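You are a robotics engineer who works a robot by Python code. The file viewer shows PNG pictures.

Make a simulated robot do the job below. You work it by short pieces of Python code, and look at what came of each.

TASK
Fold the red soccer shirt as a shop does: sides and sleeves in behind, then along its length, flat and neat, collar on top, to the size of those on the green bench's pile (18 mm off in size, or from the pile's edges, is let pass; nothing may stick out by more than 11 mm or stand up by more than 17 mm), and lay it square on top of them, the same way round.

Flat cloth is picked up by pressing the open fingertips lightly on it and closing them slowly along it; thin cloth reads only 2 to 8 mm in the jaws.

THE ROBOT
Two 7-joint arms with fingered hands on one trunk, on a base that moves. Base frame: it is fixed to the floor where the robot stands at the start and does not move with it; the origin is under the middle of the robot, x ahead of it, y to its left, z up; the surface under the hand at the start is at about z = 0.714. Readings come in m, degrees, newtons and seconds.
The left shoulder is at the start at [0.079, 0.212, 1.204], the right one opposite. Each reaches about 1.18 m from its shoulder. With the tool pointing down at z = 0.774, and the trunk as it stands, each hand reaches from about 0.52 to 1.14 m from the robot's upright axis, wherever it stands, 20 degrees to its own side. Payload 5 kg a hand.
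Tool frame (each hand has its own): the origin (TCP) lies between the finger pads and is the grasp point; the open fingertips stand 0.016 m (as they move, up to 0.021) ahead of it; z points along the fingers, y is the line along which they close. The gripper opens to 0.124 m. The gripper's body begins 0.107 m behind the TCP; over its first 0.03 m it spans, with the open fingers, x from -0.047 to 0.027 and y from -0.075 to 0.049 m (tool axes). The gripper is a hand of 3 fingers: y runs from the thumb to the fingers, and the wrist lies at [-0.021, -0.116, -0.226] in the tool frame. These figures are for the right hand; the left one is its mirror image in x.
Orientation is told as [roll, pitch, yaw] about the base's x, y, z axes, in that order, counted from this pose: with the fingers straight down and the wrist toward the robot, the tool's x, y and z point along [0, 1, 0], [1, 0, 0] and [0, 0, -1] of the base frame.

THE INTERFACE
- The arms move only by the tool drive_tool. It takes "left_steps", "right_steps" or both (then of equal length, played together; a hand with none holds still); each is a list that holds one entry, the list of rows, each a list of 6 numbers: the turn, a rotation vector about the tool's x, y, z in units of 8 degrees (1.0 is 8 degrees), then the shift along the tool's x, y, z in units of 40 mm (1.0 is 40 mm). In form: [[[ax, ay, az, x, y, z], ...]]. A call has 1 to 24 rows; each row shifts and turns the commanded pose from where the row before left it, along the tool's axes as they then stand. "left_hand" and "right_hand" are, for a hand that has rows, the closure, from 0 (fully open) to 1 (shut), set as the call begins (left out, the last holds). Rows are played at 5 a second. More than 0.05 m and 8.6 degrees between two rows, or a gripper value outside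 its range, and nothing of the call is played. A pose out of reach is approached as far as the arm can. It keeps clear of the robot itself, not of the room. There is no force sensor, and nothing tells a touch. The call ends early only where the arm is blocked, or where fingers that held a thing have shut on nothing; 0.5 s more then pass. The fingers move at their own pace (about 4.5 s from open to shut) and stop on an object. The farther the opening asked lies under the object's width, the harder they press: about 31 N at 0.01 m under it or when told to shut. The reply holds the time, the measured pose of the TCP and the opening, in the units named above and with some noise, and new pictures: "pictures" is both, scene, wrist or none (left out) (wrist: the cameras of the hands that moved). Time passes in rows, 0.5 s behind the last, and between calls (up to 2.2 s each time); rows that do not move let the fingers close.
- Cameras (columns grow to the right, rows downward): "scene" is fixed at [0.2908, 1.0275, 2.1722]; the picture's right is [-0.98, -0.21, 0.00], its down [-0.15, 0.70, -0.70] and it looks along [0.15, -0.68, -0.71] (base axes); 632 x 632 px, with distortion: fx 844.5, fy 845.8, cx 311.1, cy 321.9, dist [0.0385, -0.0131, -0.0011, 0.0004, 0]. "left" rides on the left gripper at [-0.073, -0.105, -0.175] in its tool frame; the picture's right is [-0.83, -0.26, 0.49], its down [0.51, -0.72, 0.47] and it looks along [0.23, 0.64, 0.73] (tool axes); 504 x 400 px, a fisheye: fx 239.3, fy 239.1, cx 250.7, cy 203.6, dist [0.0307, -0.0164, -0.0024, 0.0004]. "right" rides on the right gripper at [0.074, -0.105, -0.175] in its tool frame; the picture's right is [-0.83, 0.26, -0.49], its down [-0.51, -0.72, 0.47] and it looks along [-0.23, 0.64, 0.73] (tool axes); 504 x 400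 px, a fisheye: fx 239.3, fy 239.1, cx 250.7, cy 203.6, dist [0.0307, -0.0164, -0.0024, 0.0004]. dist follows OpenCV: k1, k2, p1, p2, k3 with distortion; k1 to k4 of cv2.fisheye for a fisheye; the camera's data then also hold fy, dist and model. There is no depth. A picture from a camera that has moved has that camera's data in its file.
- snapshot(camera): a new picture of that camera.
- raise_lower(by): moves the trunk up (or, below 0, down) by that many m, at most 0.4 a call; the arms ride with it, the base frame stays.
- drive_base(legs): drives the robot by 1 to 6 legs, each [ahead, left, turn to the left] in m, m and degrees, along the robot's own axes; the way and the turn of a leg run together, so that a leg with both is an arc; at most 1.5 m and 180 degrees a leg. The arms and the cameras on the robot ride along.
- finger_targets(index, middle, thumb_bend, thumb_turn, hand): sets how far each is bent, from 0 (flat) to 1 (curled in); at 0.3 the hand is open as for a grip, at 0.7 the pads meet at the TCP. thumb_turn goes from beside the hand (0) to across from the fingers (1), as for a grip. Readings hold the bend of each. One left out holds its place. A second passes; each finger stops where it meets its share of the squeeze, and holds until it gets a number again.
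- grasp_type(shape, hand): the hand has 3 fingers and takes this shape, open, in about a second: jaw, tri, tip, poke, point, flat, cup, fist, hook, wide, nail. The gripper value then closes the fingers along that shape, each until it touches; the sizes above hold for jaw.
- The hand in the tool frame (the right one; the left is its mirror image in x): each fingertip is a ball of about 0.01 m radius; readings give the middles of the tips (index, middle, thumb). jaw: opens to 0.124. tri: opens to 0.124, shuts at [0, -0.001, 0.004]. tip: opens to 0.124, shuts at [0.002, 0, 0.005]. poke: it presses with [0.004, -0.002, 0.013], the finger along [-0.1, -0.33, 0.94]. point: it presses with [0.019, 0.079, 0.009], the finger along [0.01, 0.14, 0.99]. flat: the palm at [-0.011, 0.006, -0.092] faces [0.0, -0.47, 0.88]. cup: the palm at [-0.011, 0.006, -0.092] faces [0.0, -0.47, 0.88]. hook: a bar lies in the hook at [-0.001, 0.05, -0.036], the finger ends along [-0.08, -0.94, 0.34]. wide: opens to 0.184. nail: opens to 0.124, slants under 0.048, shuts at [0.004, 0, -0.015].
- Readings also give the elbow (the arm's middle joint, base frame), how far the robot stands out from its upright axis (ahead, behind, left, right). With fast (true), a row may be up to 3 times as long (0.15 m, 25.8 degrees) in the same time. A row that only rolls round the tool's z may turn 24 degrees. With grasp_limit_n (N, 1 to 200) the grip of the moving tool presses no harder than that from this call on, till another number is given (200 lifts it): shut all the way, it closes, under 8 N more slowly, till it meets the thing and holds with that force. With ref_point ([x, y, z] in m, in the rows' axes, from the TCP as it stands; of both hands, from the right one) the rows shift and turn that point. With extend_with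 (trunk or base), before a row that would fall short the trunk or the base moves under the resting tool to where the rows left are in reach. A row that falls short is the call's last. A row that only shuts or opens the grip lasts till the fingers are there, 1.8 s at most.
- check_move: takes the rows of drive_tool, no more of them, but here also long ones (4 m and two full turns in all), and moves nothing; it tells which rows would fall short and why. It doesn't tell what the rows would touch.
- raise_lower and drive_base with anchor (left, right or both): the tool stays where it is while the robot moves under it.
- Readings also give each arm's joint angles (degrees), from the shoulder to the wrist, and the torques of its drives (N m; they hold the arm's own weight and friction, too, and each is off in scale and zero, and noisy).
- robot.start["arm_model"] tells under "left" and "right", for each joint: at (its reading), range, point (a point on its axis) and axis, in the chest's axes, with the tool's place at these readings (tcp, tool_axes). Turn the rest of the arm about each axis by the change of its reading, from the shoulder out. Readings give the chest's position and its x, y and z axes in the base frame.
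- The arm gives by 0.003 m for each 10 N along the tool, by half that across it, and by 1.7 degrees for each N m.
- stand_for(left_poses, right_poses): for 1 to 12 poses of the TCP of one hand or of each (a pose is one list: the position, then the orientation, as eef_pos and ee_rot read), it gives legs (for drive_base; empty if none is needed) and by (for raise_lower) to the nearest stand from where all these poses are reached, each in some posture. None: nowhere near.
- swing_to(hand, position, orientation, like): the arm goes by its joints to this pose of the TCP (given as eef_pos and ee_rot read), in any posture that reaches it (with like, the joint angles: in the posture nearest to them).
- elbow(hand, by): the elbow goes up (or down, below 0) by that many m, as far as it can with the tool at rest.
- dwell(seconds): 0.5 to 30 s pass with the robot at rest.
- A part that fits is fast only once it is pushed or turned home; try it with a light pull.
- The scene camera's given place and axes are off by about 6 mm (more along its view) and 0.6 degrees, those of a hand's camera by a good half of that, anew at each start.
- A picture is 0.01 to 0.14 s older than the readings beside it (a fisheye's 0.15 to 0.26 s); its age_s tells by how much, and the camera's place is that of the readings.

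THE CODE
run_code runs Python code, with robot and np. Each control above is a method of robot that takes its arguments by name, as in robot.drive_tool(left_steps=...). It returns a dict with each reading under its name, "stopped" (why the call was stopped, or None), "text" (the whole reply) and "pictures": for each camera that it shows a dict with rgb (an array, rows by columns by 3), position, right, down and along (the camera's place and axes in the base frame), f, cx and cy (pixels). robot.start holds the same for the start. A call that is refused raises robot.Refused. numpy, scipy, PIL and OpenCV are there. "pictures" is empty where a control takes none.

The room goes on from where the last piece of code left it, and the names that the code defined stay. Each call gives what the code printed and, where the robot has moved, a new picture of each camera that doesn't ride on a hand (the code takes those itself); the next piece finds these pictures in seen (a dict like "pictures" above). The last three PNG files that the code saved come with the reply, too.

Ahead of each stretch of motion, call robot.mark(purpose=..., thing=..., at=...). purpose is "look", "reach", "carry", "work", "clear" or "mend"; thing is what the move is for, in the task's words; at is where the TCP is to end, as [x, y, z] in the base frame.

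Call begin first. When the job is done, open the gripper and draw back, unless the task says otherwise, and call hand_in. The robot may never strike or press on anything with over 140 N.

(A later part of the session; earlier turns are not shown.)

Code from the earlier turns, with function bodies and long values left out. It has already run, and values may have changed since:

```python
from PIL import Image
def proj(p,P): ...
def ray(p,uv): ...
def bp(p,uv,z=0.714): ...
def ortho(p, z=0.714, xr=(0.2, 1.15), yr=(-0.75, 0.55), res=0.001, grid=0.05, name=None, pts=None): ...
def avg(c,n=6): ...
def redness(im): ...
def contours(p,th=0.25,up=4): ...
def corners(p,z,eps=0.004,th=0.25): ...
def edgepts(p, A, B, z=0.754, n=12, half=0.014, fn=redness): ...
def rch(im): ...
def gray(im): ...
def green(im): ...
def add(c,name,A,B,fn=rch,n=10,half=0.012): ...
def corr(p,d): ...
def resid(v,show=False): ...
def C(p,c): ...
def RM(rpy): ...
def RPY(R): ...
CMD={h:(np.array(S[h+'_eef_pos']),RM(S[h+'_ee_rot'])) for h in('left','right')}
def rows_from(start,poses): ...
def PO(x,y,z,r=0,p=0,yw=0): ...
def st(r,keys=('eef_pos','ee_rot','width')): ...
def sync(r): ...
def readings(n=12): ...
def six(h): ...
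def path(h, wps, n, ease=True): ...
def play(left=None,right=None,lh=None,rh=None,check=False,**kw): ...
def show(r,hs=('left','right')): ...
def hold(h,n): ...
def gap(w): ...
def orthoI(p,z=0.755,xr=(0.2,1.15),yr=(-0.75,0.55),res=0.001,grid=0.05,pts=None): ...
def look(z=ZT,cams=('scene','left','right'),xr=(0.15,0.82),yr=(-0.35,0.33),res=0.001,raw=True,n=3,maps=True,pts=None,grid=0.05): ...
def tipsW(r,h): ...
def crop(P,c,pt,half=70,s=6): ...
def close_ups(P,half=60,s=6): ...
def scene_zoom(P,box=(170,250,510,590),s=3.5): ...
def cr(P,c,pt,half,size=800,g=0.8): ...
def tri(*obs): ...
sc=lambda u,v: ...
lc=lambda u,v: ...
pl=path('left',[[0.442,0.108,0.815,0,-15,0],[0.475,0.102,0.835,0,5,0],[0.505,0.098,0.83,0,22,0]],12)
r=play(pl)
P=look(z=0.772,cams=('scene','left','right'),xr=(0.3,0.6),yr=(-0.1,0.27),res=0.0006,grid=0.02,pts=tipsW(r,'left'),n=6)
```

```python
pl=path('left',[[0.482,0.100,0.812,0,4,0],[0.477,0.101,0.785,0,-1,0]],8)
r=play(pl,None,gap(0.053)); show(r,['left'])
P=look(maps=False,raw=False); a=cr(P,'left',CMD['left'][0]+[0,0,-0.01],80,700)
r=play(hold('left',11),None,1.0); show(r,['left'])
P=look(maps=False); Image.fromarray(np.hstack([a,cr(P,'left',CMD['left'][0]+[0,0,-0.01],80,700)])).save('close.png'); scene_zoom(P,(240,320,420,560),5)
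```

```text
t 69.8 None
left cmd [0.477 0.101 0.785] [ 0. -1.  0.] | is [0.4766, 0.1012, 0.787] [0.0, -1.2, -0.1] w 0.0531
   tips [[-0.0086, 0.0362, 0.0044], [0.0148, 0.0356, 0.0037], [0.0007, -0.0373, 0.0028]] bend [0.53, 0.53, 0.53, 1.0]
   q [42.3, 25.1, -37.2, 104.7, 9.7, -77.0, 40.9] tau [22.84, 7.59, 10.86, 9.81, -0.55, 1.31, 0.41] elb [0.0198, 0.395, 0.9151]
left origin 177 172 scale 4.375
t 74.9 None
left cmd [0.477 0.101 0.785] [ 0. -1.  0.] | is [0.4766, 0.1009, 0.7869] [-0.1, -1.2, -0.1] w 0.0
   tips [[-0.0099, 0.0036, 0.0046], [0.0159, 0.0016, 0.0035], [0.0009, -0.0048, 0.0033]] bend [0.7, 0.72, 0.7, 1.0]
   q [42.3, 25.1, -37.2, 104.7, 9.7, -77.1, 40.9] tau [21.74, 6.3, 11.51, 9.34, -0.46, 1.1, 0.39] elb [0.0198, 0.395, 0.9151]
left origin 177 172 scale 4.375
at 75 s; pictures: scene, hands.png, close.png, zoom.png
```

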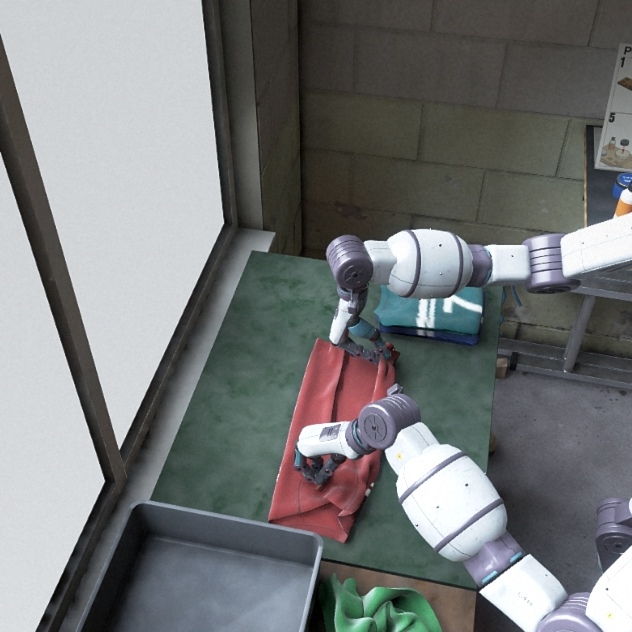

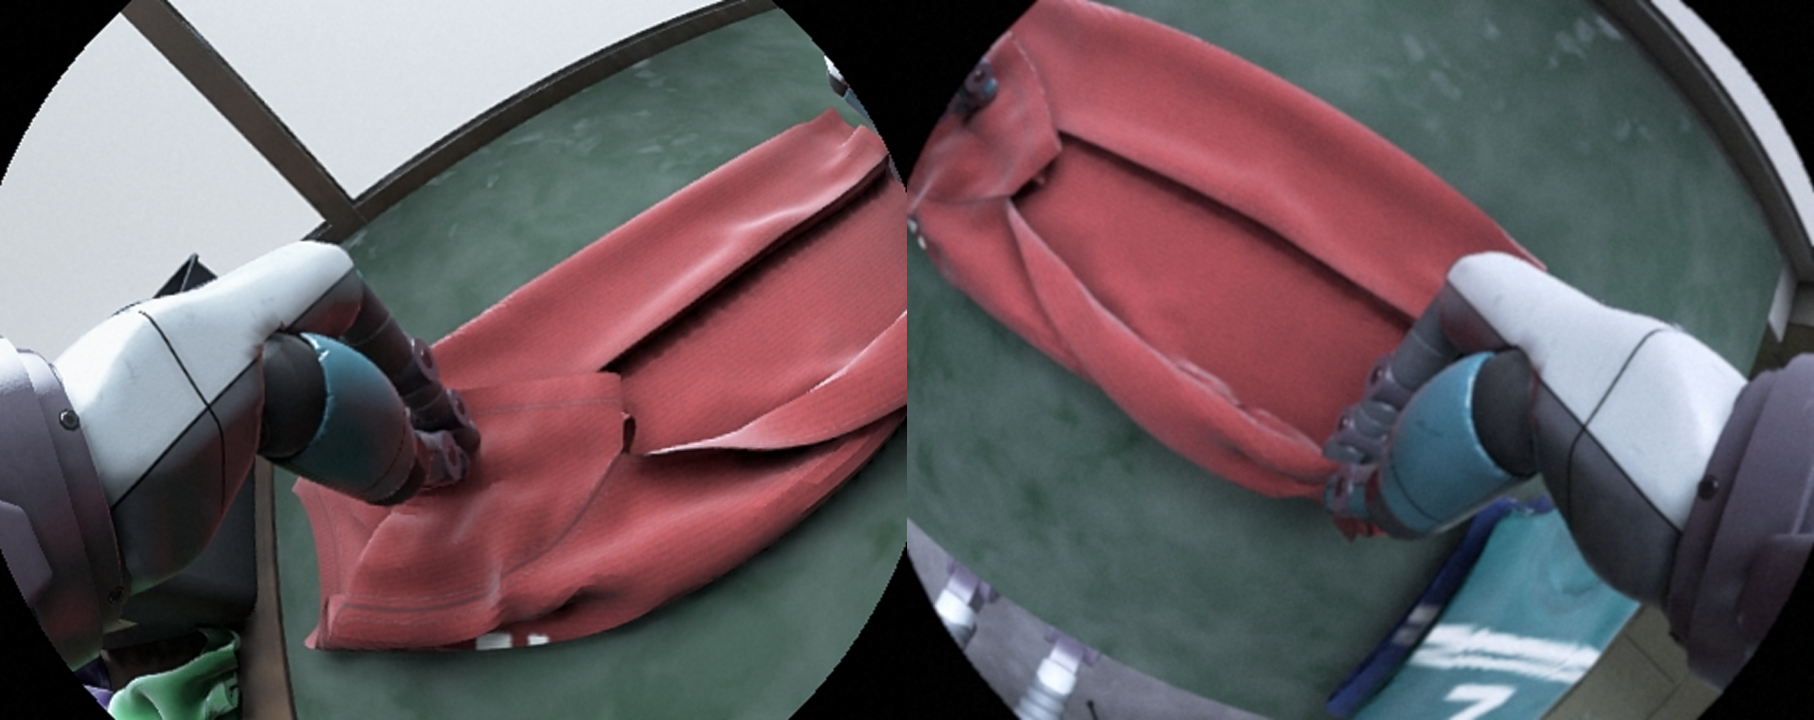

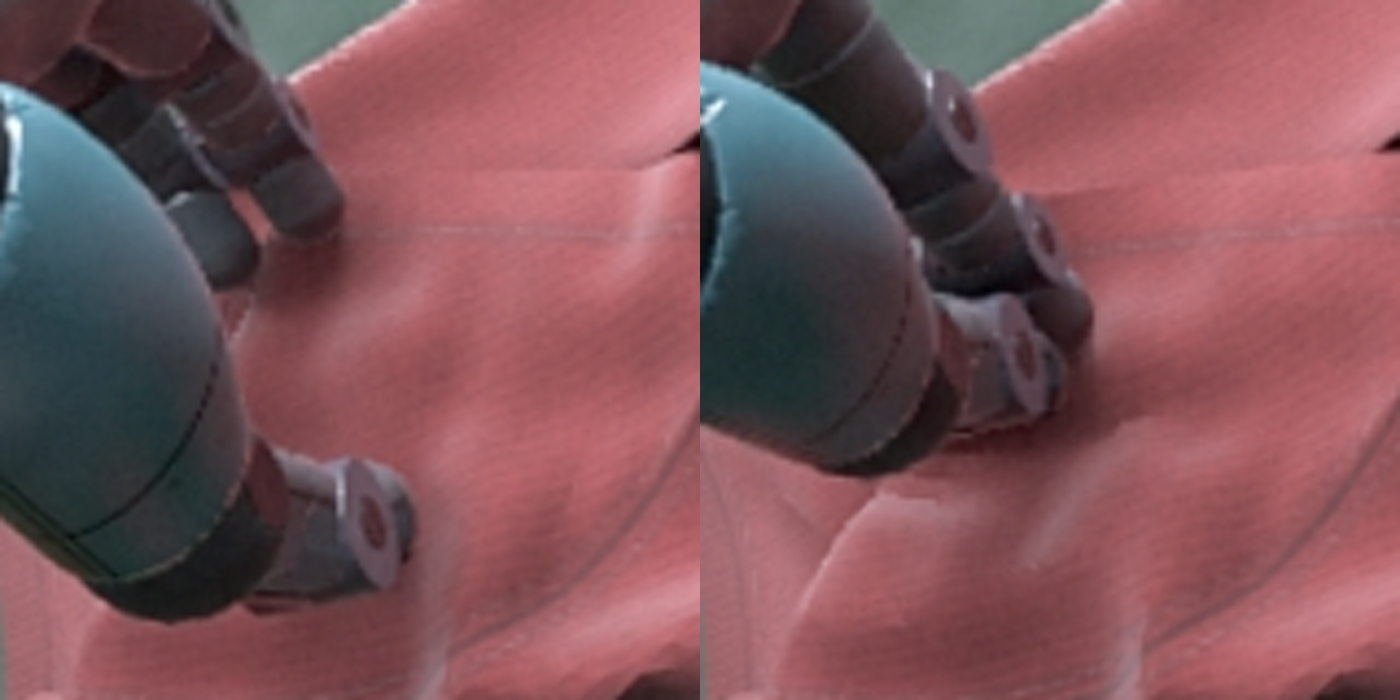

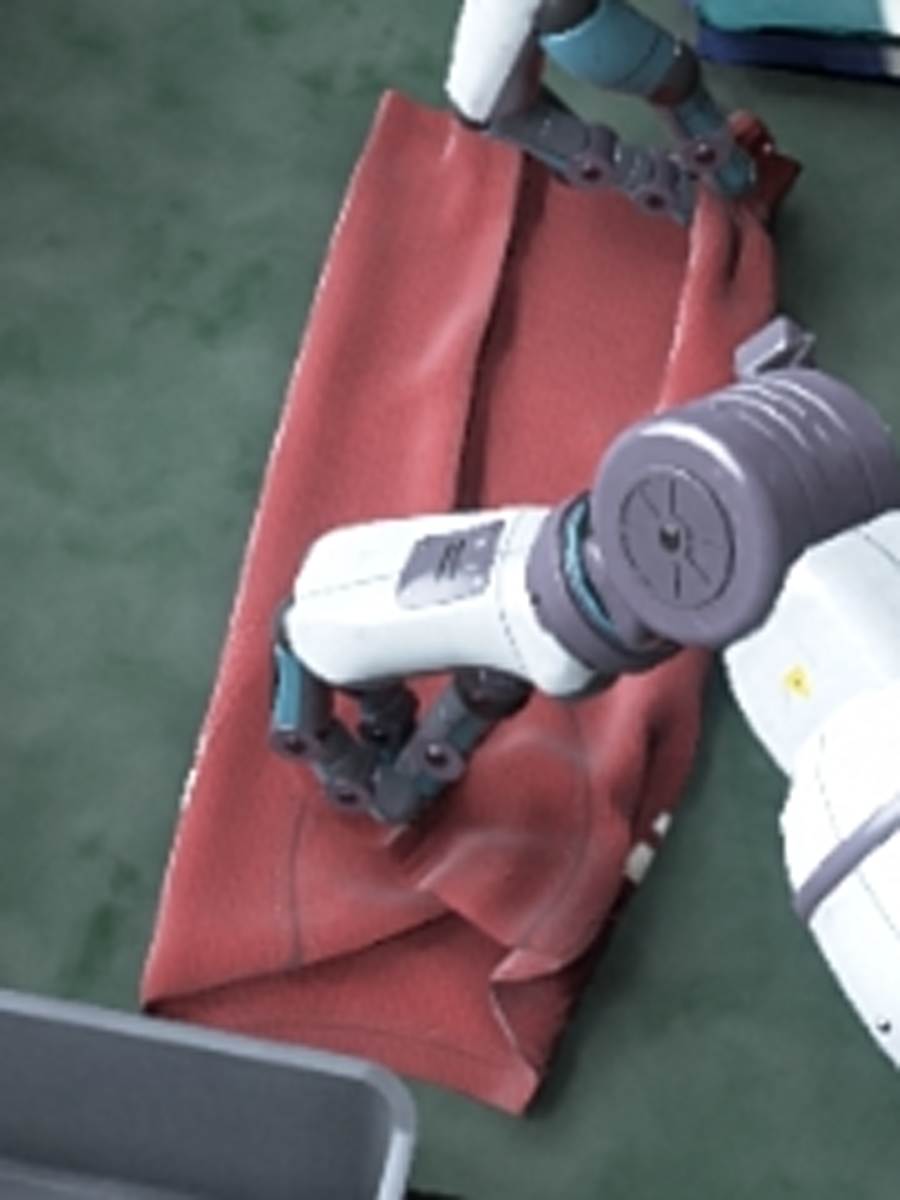

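```python
pl=path('left',[[0.477,0.101,0.792,0,-1,0]],2); pl=np.vstack([pl]+[pl[-1:]]*8+[[[0.477,0.101,0.786,0,-1,0],[0.477,0.101,0.7805,0,-1,0]]])
r=play(pl,None,gap(0.053)); show(r,['left'])
P=look(maps=False,raw=False); a=cr(P,'left',CMD['left'][0]+[0,0,-0.01],80,700); Image.fromarray(a).save('close.png')
```

```text
t 77.7 None
left cmd [0.477  0.101  0.7805] [ 0. -1.  0.] | is [0.4775, 0.1009, 0.7823] [-0.1, -1.2, -0.1] w 0.0531
   tips [[-0.0091, 0.0358, 0.0051], [0.0145, 0.0358, 0.0046], [0.0004, -0.037, 0.0035]] bend [0.53, 0.53, 0.52, 1.0]
   q [42.1, 25.0, -37.1, 104.2, 9.5, -76.5, 40.8] tau [22.42, 8.07, 10.97, 10.5, -0.72, 1.19, 0.49] elb [0.019, 0.3938, 0.914]
left origin 177 173 scale 4.375
at 78 s; pictures: scene, close.png
```

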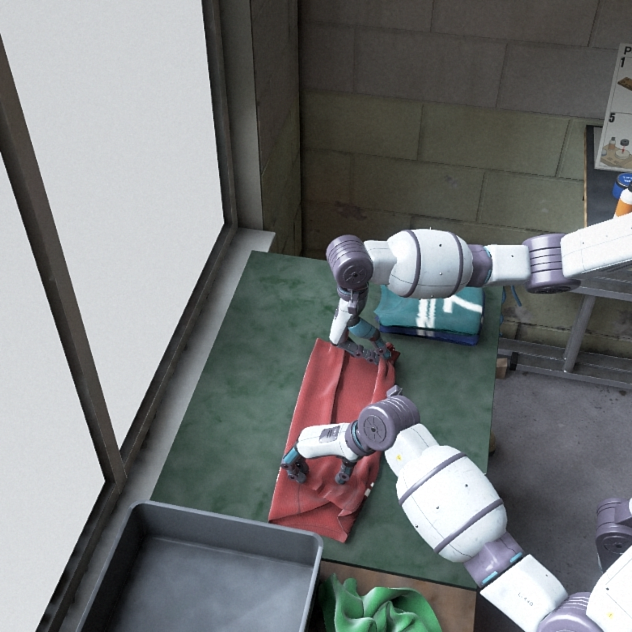

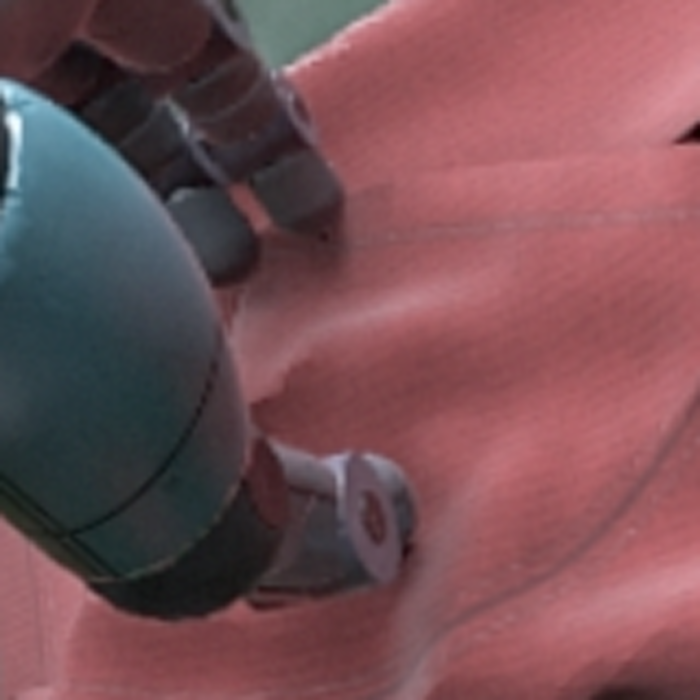

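```python
r=play(hold('left',11),None,1.0); show(r,['left'])
P=look(maps=False); Image.fromarray(np.hstack([cr(P,'left',CMD['left'][0]+[0,0,-0.01],80,700),cr(P,'scene',CMD['left'][0]+[0,0,-0.01],40,700),cr(P,'right',CMD['left'][0]+[0,-0.03,-0.01],40,700)])).save('close.png')
```

```text
t 82.7 None
left cmd [0.477  0.101  0.7805] [ 0. -1.  0.] | is [0.4773, 0.101, 0.7823] [-0.1, -1.2, -0.1] w 0.0
   tips [[-0.0073, 0.0054, 0.006], [0.0153, -0.0002, 0.0035], [0.0001, -0.0139, 0.0046]] bend [0.69, 0.72, 0.7, 1.0]
   q [42.1, 25.0, -37.1, 104.3, 9.5, -76.5, 40.8] tau [21.54, 7.83, 11.23, 9.88, -0.6, 0.99, 0.42] elb [0.019, 0.3938, 0.914]
left origin 177 172 scale 4.375
scene origin 282 434 scale 8.75
right origin 13 19 scale 8.75
at 83 s; pictures: scene, hands.png
```

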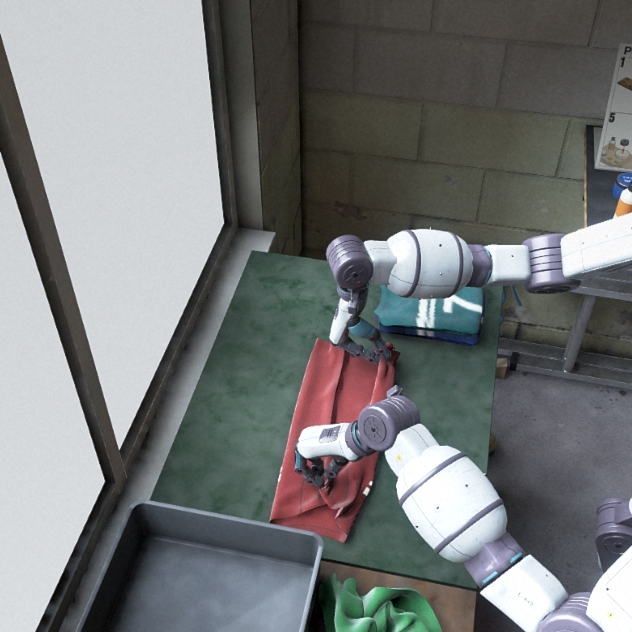

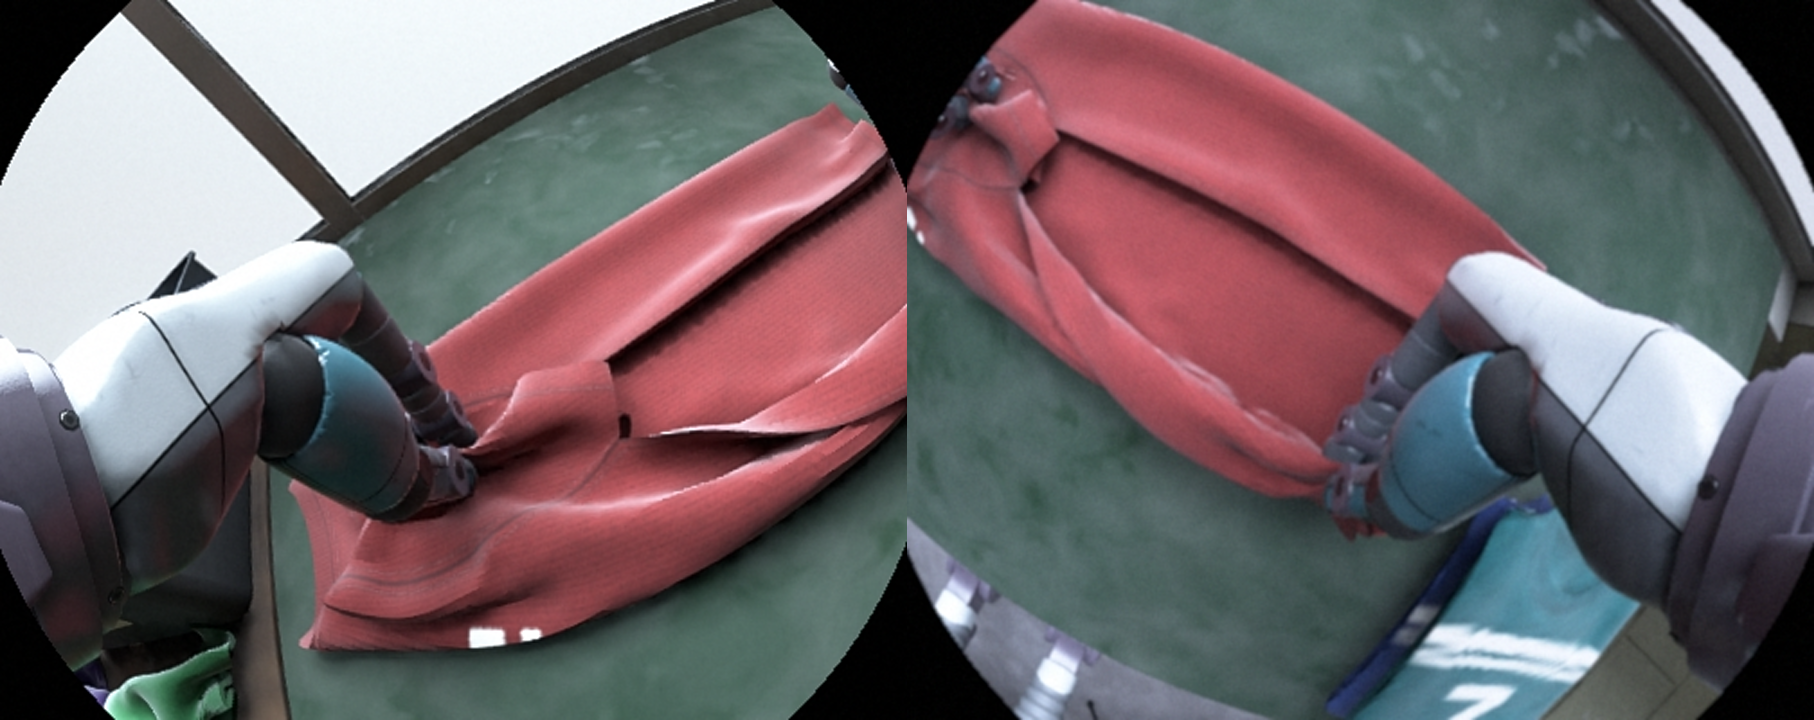

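```python
robot.mark(purpose='mend',thing='red soccer shirt, lift the near side to undo the pleat',at=[0.30,0.122,0.85])
pl=path('left',[[0.466,0.104,0.815,0,0,0],[0.435,0.110,0.865,0,2,0]],7)
r=play(pl); show(r,['left'])
P=look(maps=False); scene_zoom(P,(240,320,420,560),5)
```

```text
t 84.5 None
left cmd [0.435 0.11  0.865] [0. 2. 0.] | is [0.4346, 0.1102, 0.8661] [-0.2, 2.0, -0.1] w 0.0
   tips [[-0.0073, 0.0054, 0.006], [0.0153, -0.0002, 0.0035], [0.0001, -0.0139, 0.0046]] bend [0.69, 0.72, 0.7, 1.0]
   q [43.8, 27.4, -34.5, 115.2, 15.5, -89.9, 40.8] tau [21.35, 7.7, 10.45, 9.41, -0.63, 1.01, 0.38] elb [0.0282, 0.4132, 0.9282]
at 85 s; pictures: scene, hands.png, zoom.png
```

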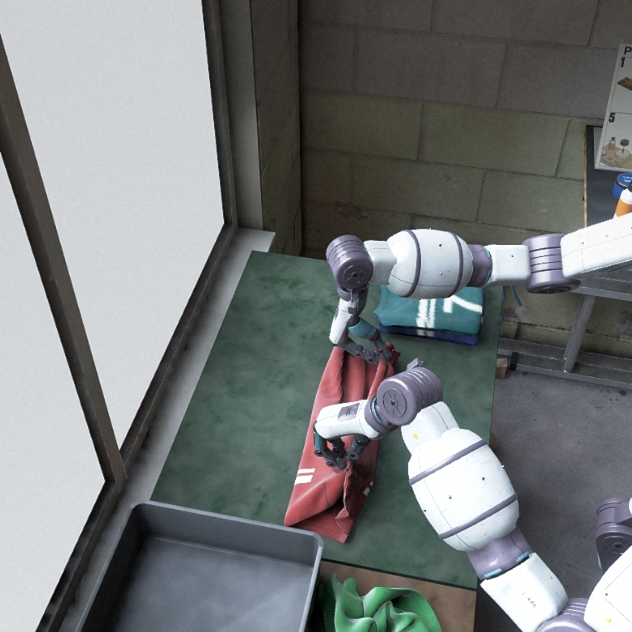

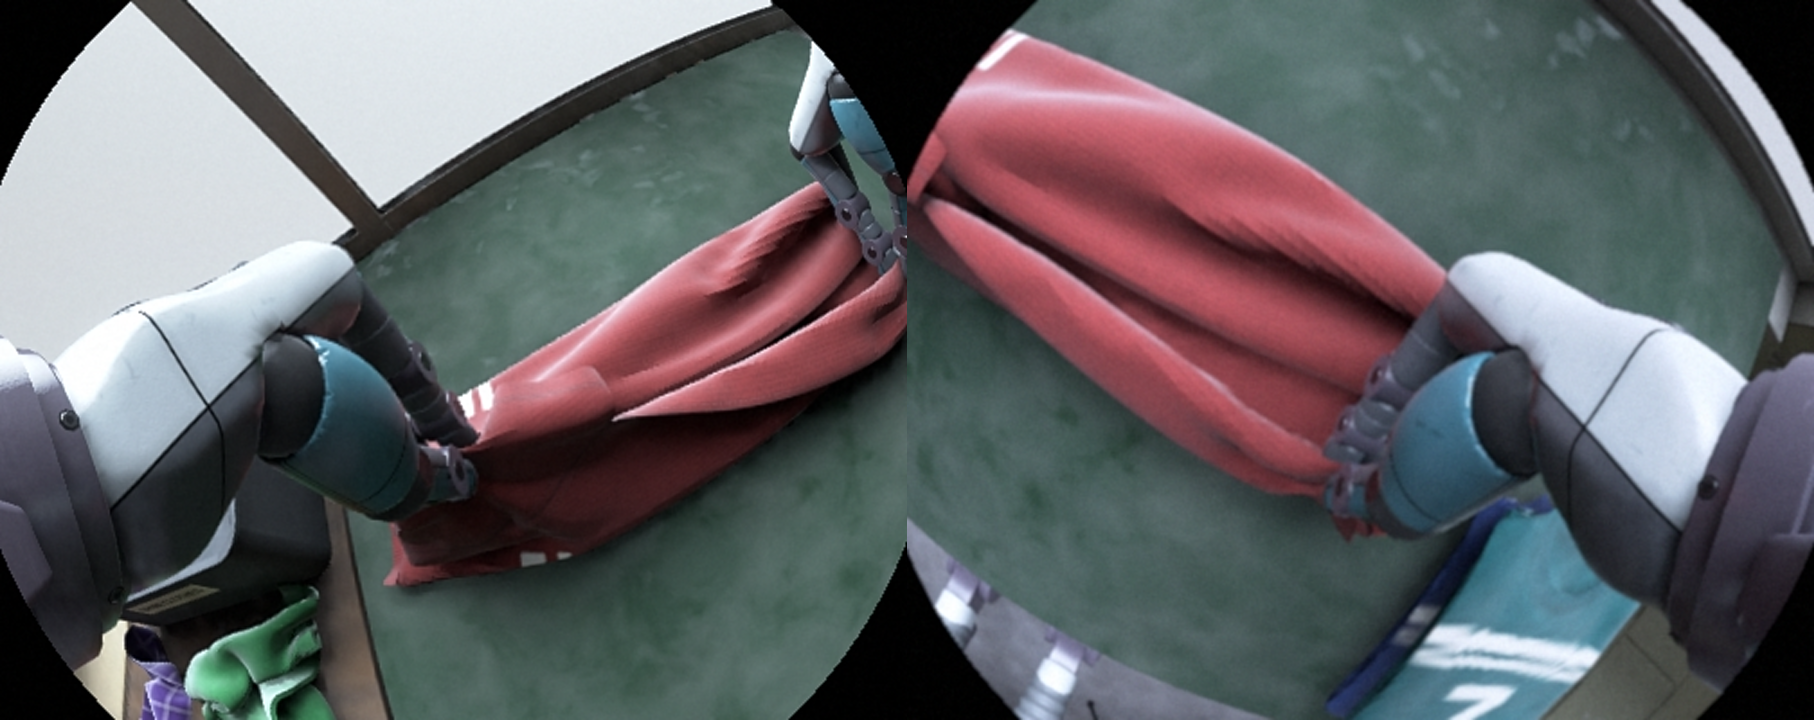

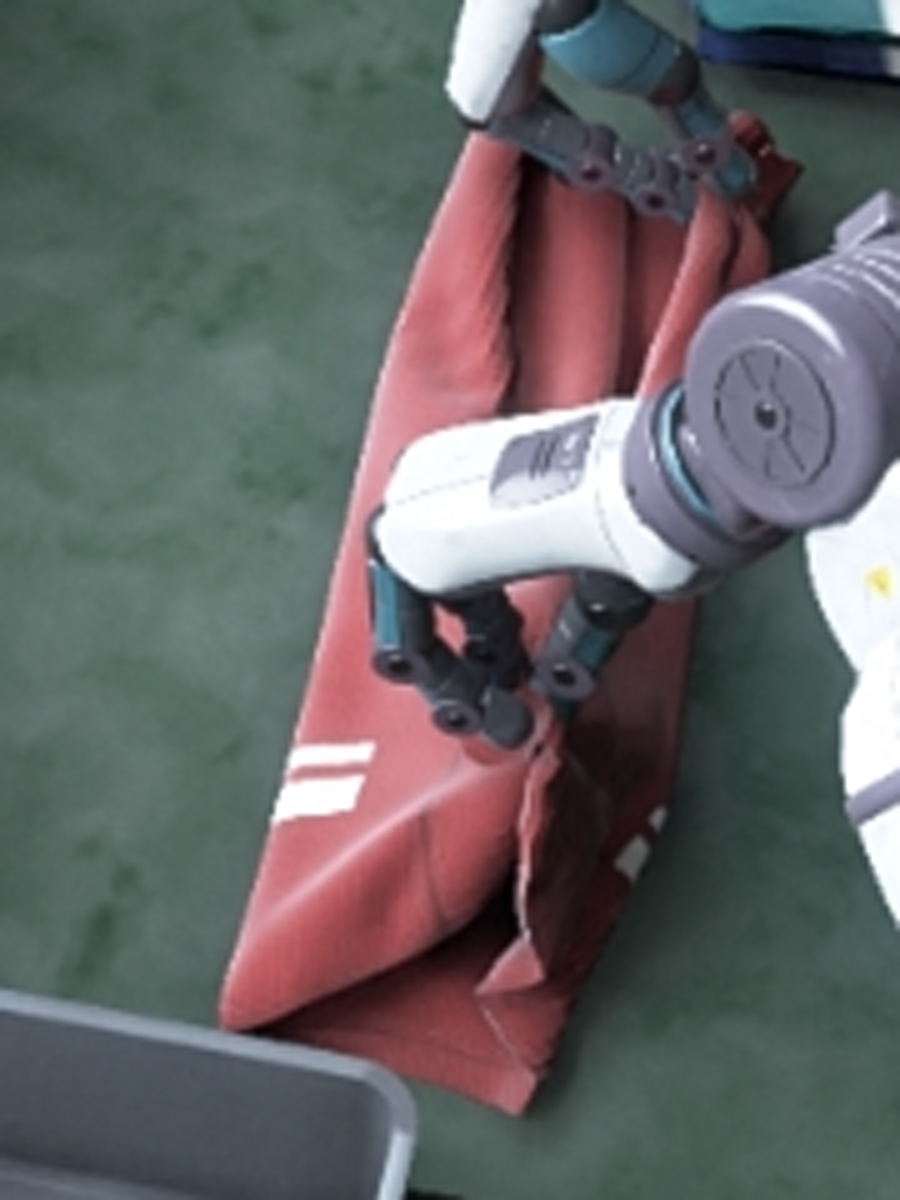

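```python
robot.mark(purpose='mend',thing='red soccer shirt, lay the far sleeve back',at=[0.485,0.101,0.787])
pl=path('left',[[0.468,0.104,0.835,0,0,0],[0.487,0.101,0.80,0,-1,0],[0.487,0.101,0.787,0,-1,0]],10)
r=play(pl); show(r,['left'])
P=look(z=0.768,xr=(0.3,0.62),yr=(-0.3,0.28),res=0.001); scene_zoom(P,(240,320,420,560),5)
```

```text
t 87.1 None
left cmd [0.487 0.101 0.787] [ 0. -1.  0.] | is [0.4867, 0.1007, 0.788] [0.2, -0.7, -0.1] w 0.0
   tips [[-0.0073, 0.0054, 0.006], [0.0153, -0.0002, 0.0035], [0.0001, -0.0139, 0.0046]] bend [0.69, 0.72, 0.7, 1.0]
   q [43.7, 24.6, -37.3, 103.2, 10.3, -77.3, 40.3] tau [22.92, 7.54, 11.31, 9.23, -0.59, 1.16, 0.4] elb [0.0299, 0.3908, 0.917]
at 87 s; pictures: scene, maps.png, hands.png, zoom.png
```

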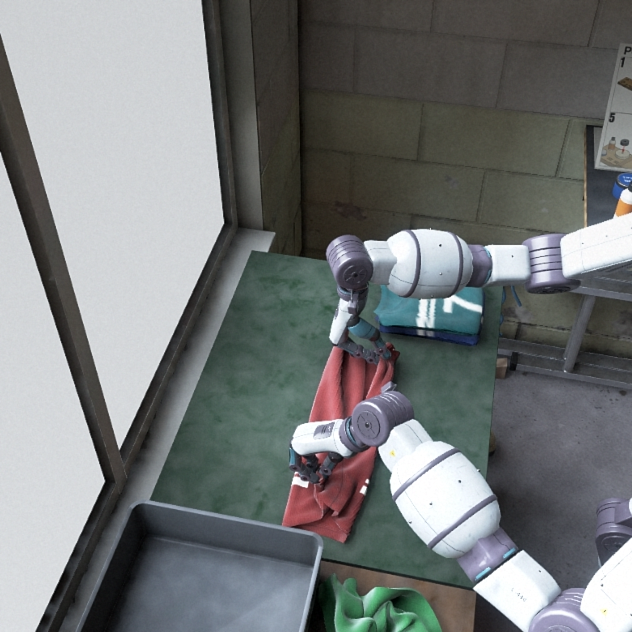

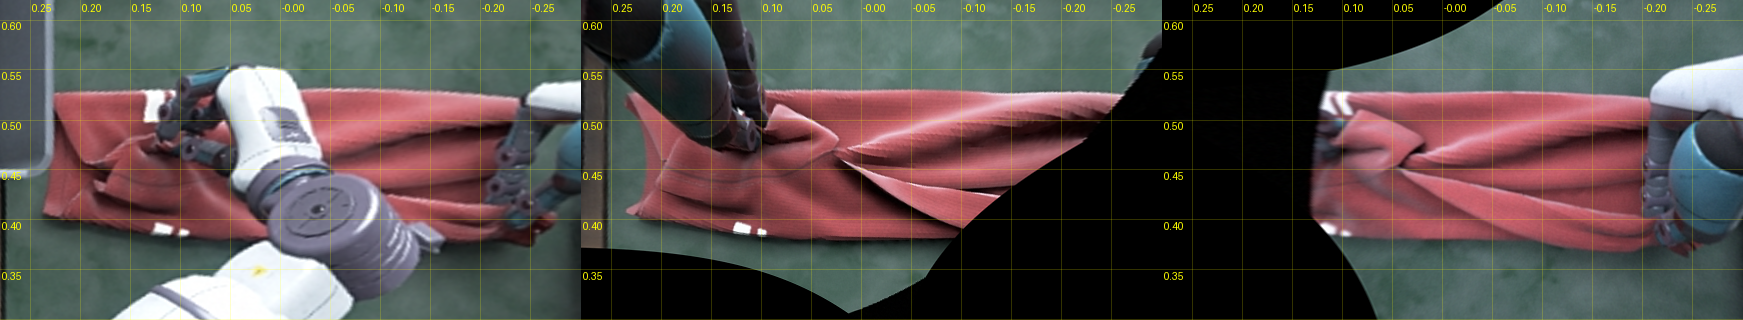

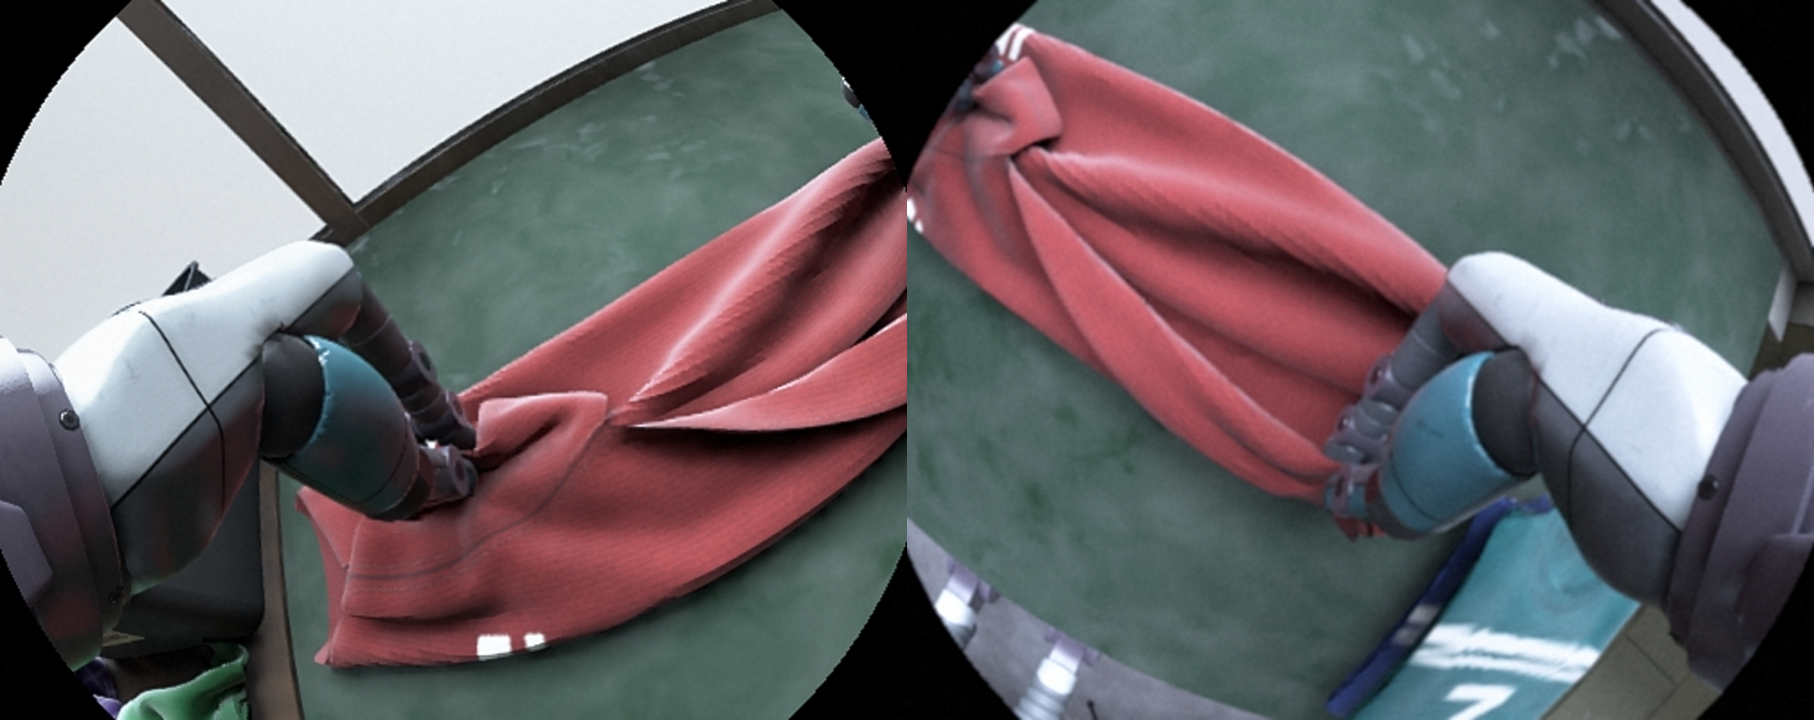

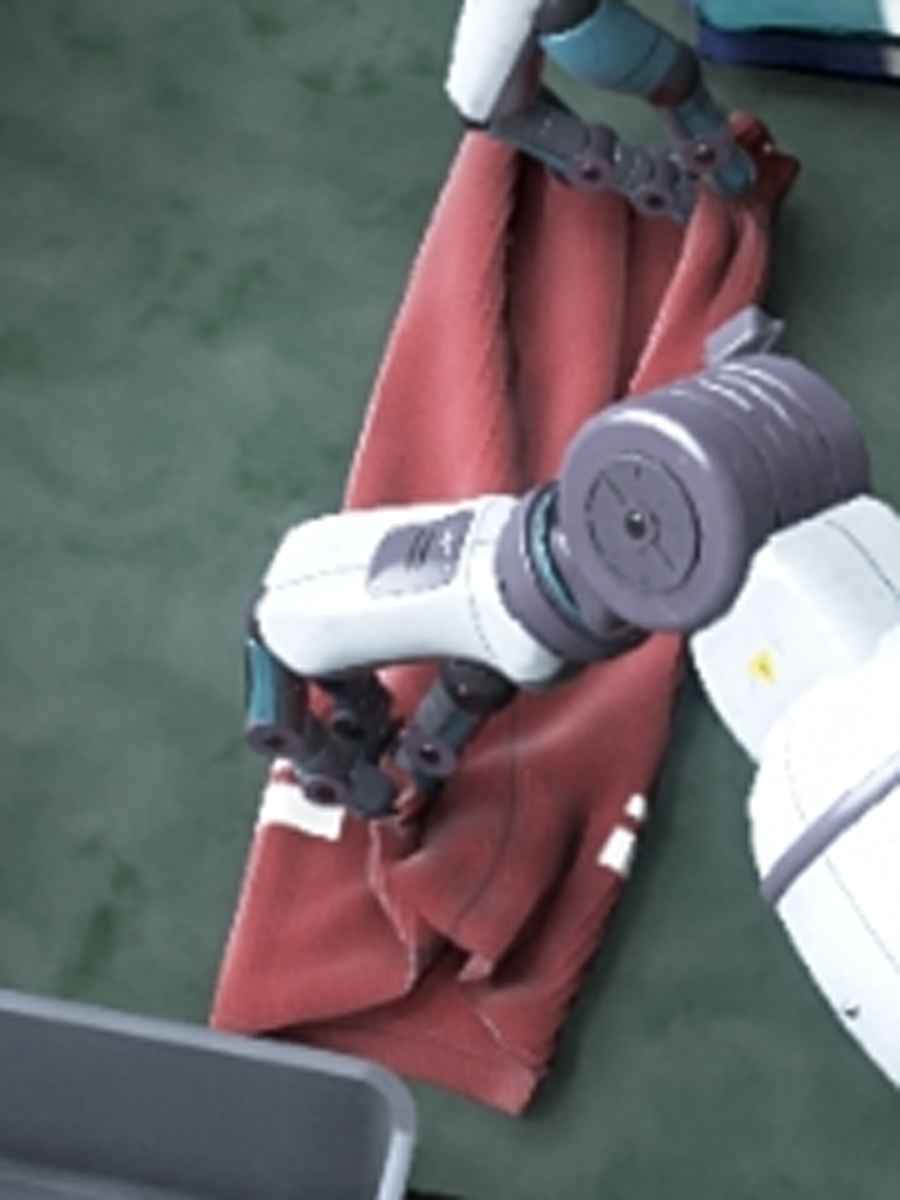

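```python
robot.mark(purpose='mend',thing='red soccer shirt, let go of the sleeves',at=[0.48,0.11,0.85])
pl=path('left',[[0.487,0.101,0.793,0,-1,0]],5,ease=False); save=CMD['left']; CMD['left']=PO(*pl[-1]); pl=np.vstack([pl,path('left',[[0.485,0.105,0.825,0,5,0],[0.475,0.125,0.855,0,15,0]],9)]); CMD['left']=save
r=play(pl,None,gap(0.045)); show(r,['left'])
P=look(z=0.772,cams=('scene','left','right'),xr=(0.32,0.6),yr=(-0.1,0.27),res=0.0006,grid=0.02,n=6); scene_zoom(P,(240,320,420,560),5)
```

```text
t 90.3 None
left cmd [0.475 0.125 0.855] [ 0. 15.  0.] | is [0.4749, 0.1249, 0.8557] [-0.1, 15.0, -0.1] w 0.0458
   tips [[-0.0077, 0.0316, 0.0053], [0.0149, 0.0336, 0.0041], [0.0002, -0.0339, 0.0031]] bend [0.56, 0.55, 0.55, 1.0]
   q [51.6, 24.0, -32.9, 101.7, 25.6, -96.3, 34.9] tau [26.16, 7.15, 11.09, 9.03, -0.38, 0.77, 0.33] elb [0.0841, 0.3882, 0.9493]
at 90 s; pictures: scene, maps.png, hands.png, zoom.png
```

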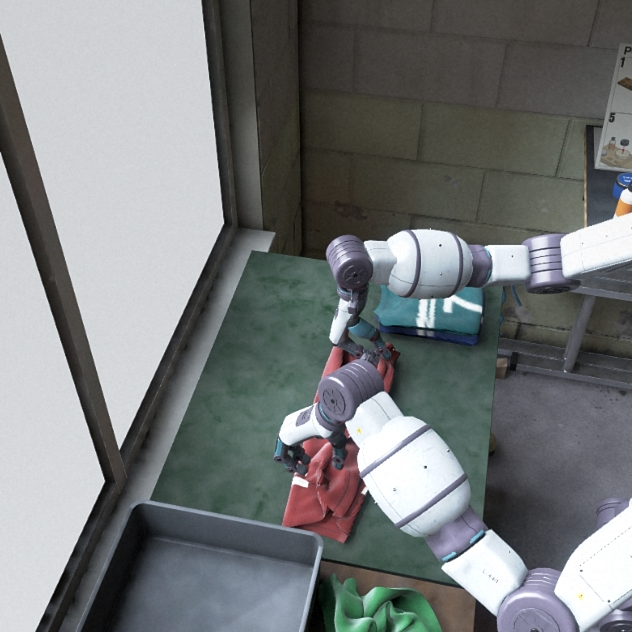

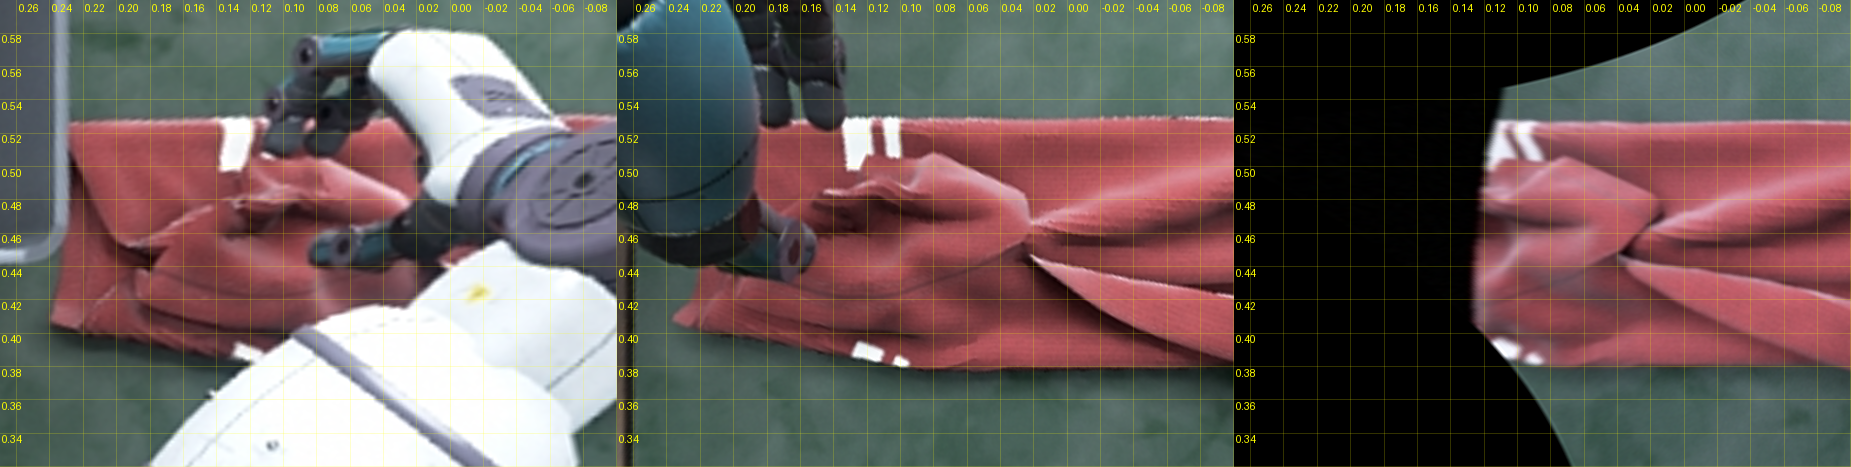

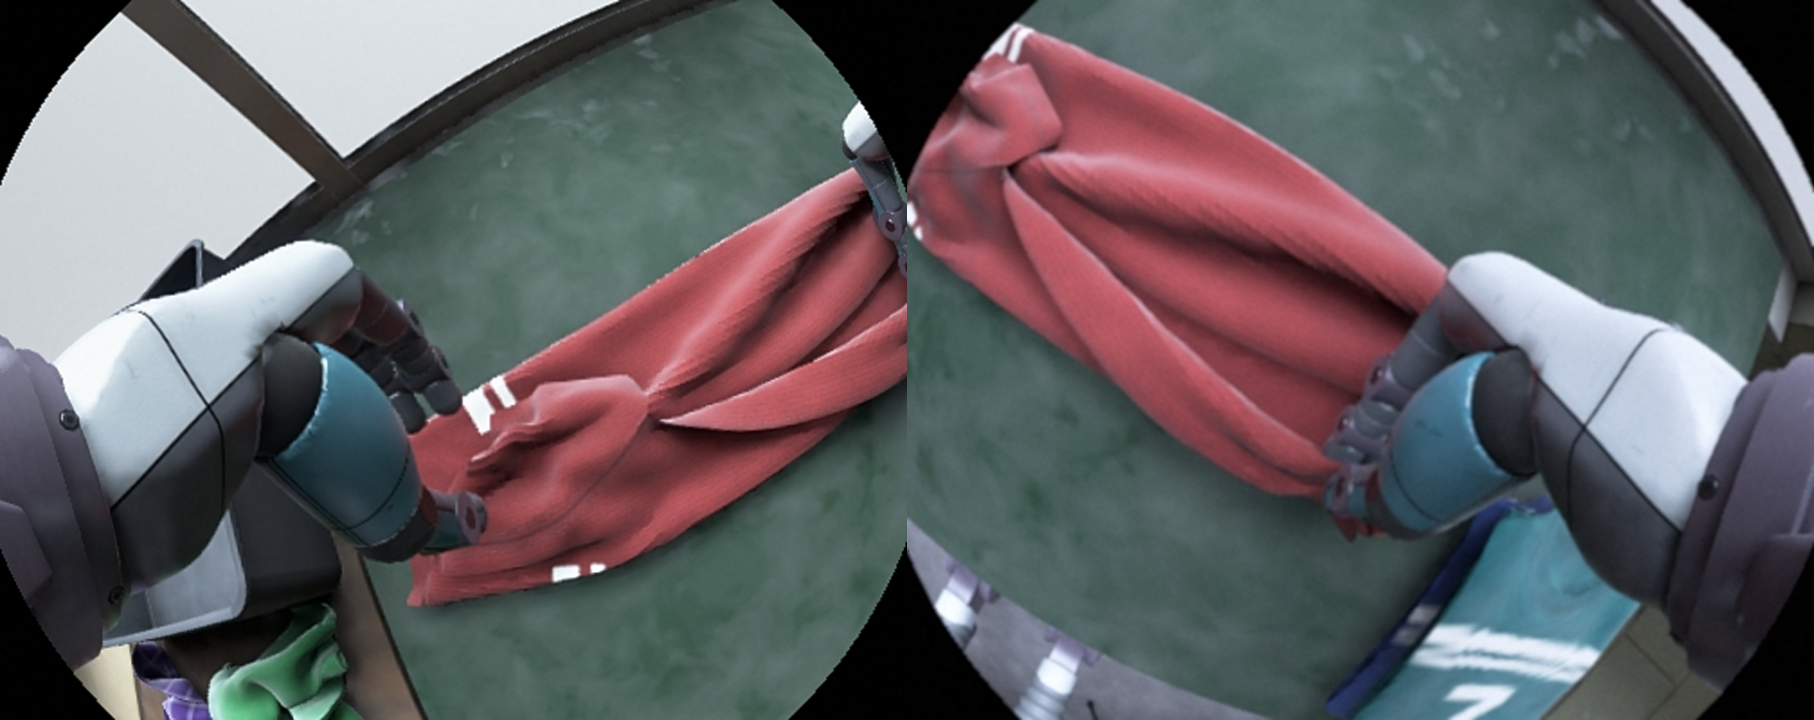

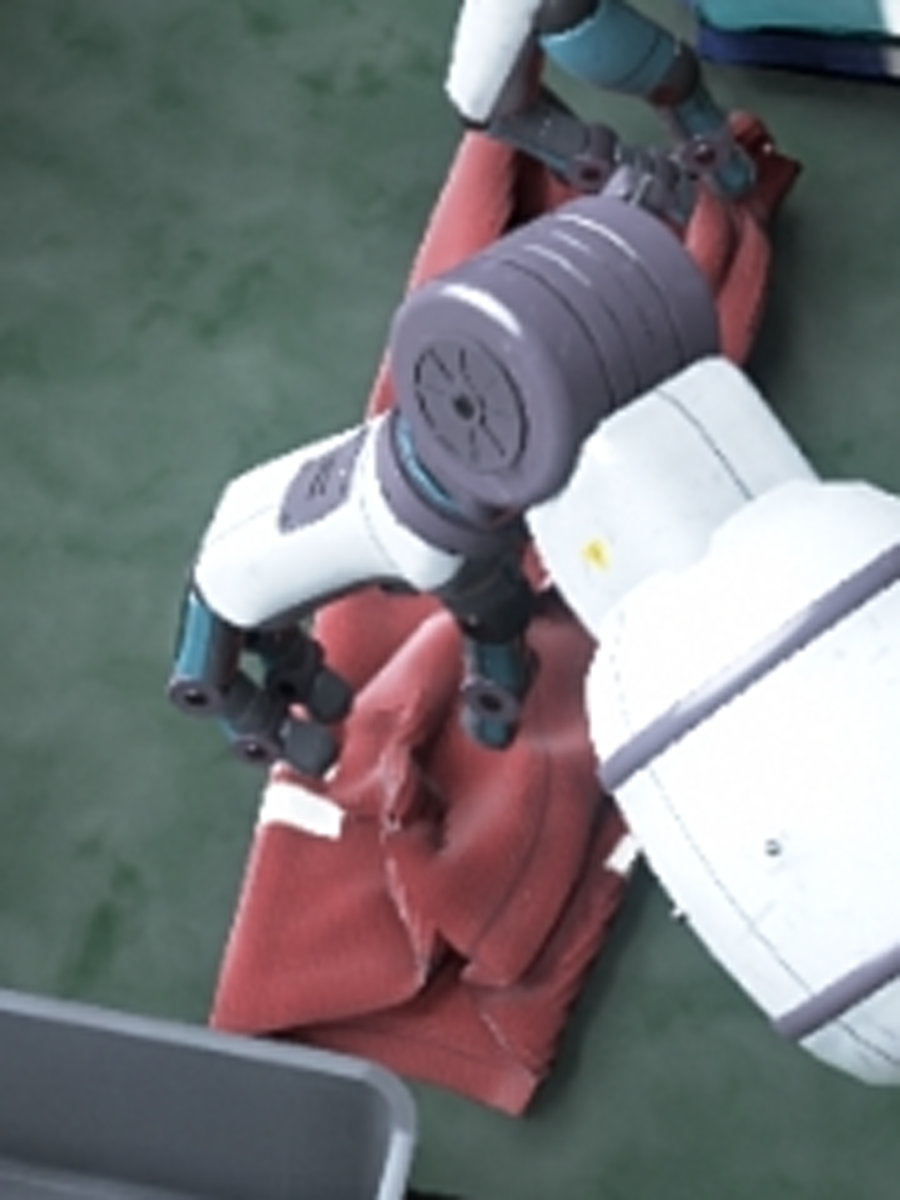

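```python
HIST=[P]
Image.fromarray(np.hstack([cr(P,'scene',[0.44,0.15,0.775],45,900,1.0),cr(P,'left',[0.43,0.12,0.775],85,900,0.9)])).save('close.png')
print(P['left']['position'],P['right']['position'])
```

```text
scene origin 290 452 scale 10.0
left origin 213 202 scale 5.294117647058823
[0.4181 0.0551 1.0524] [ 0.466  -0.1421  0.9859]
at 90 s; pictures: close.png
```

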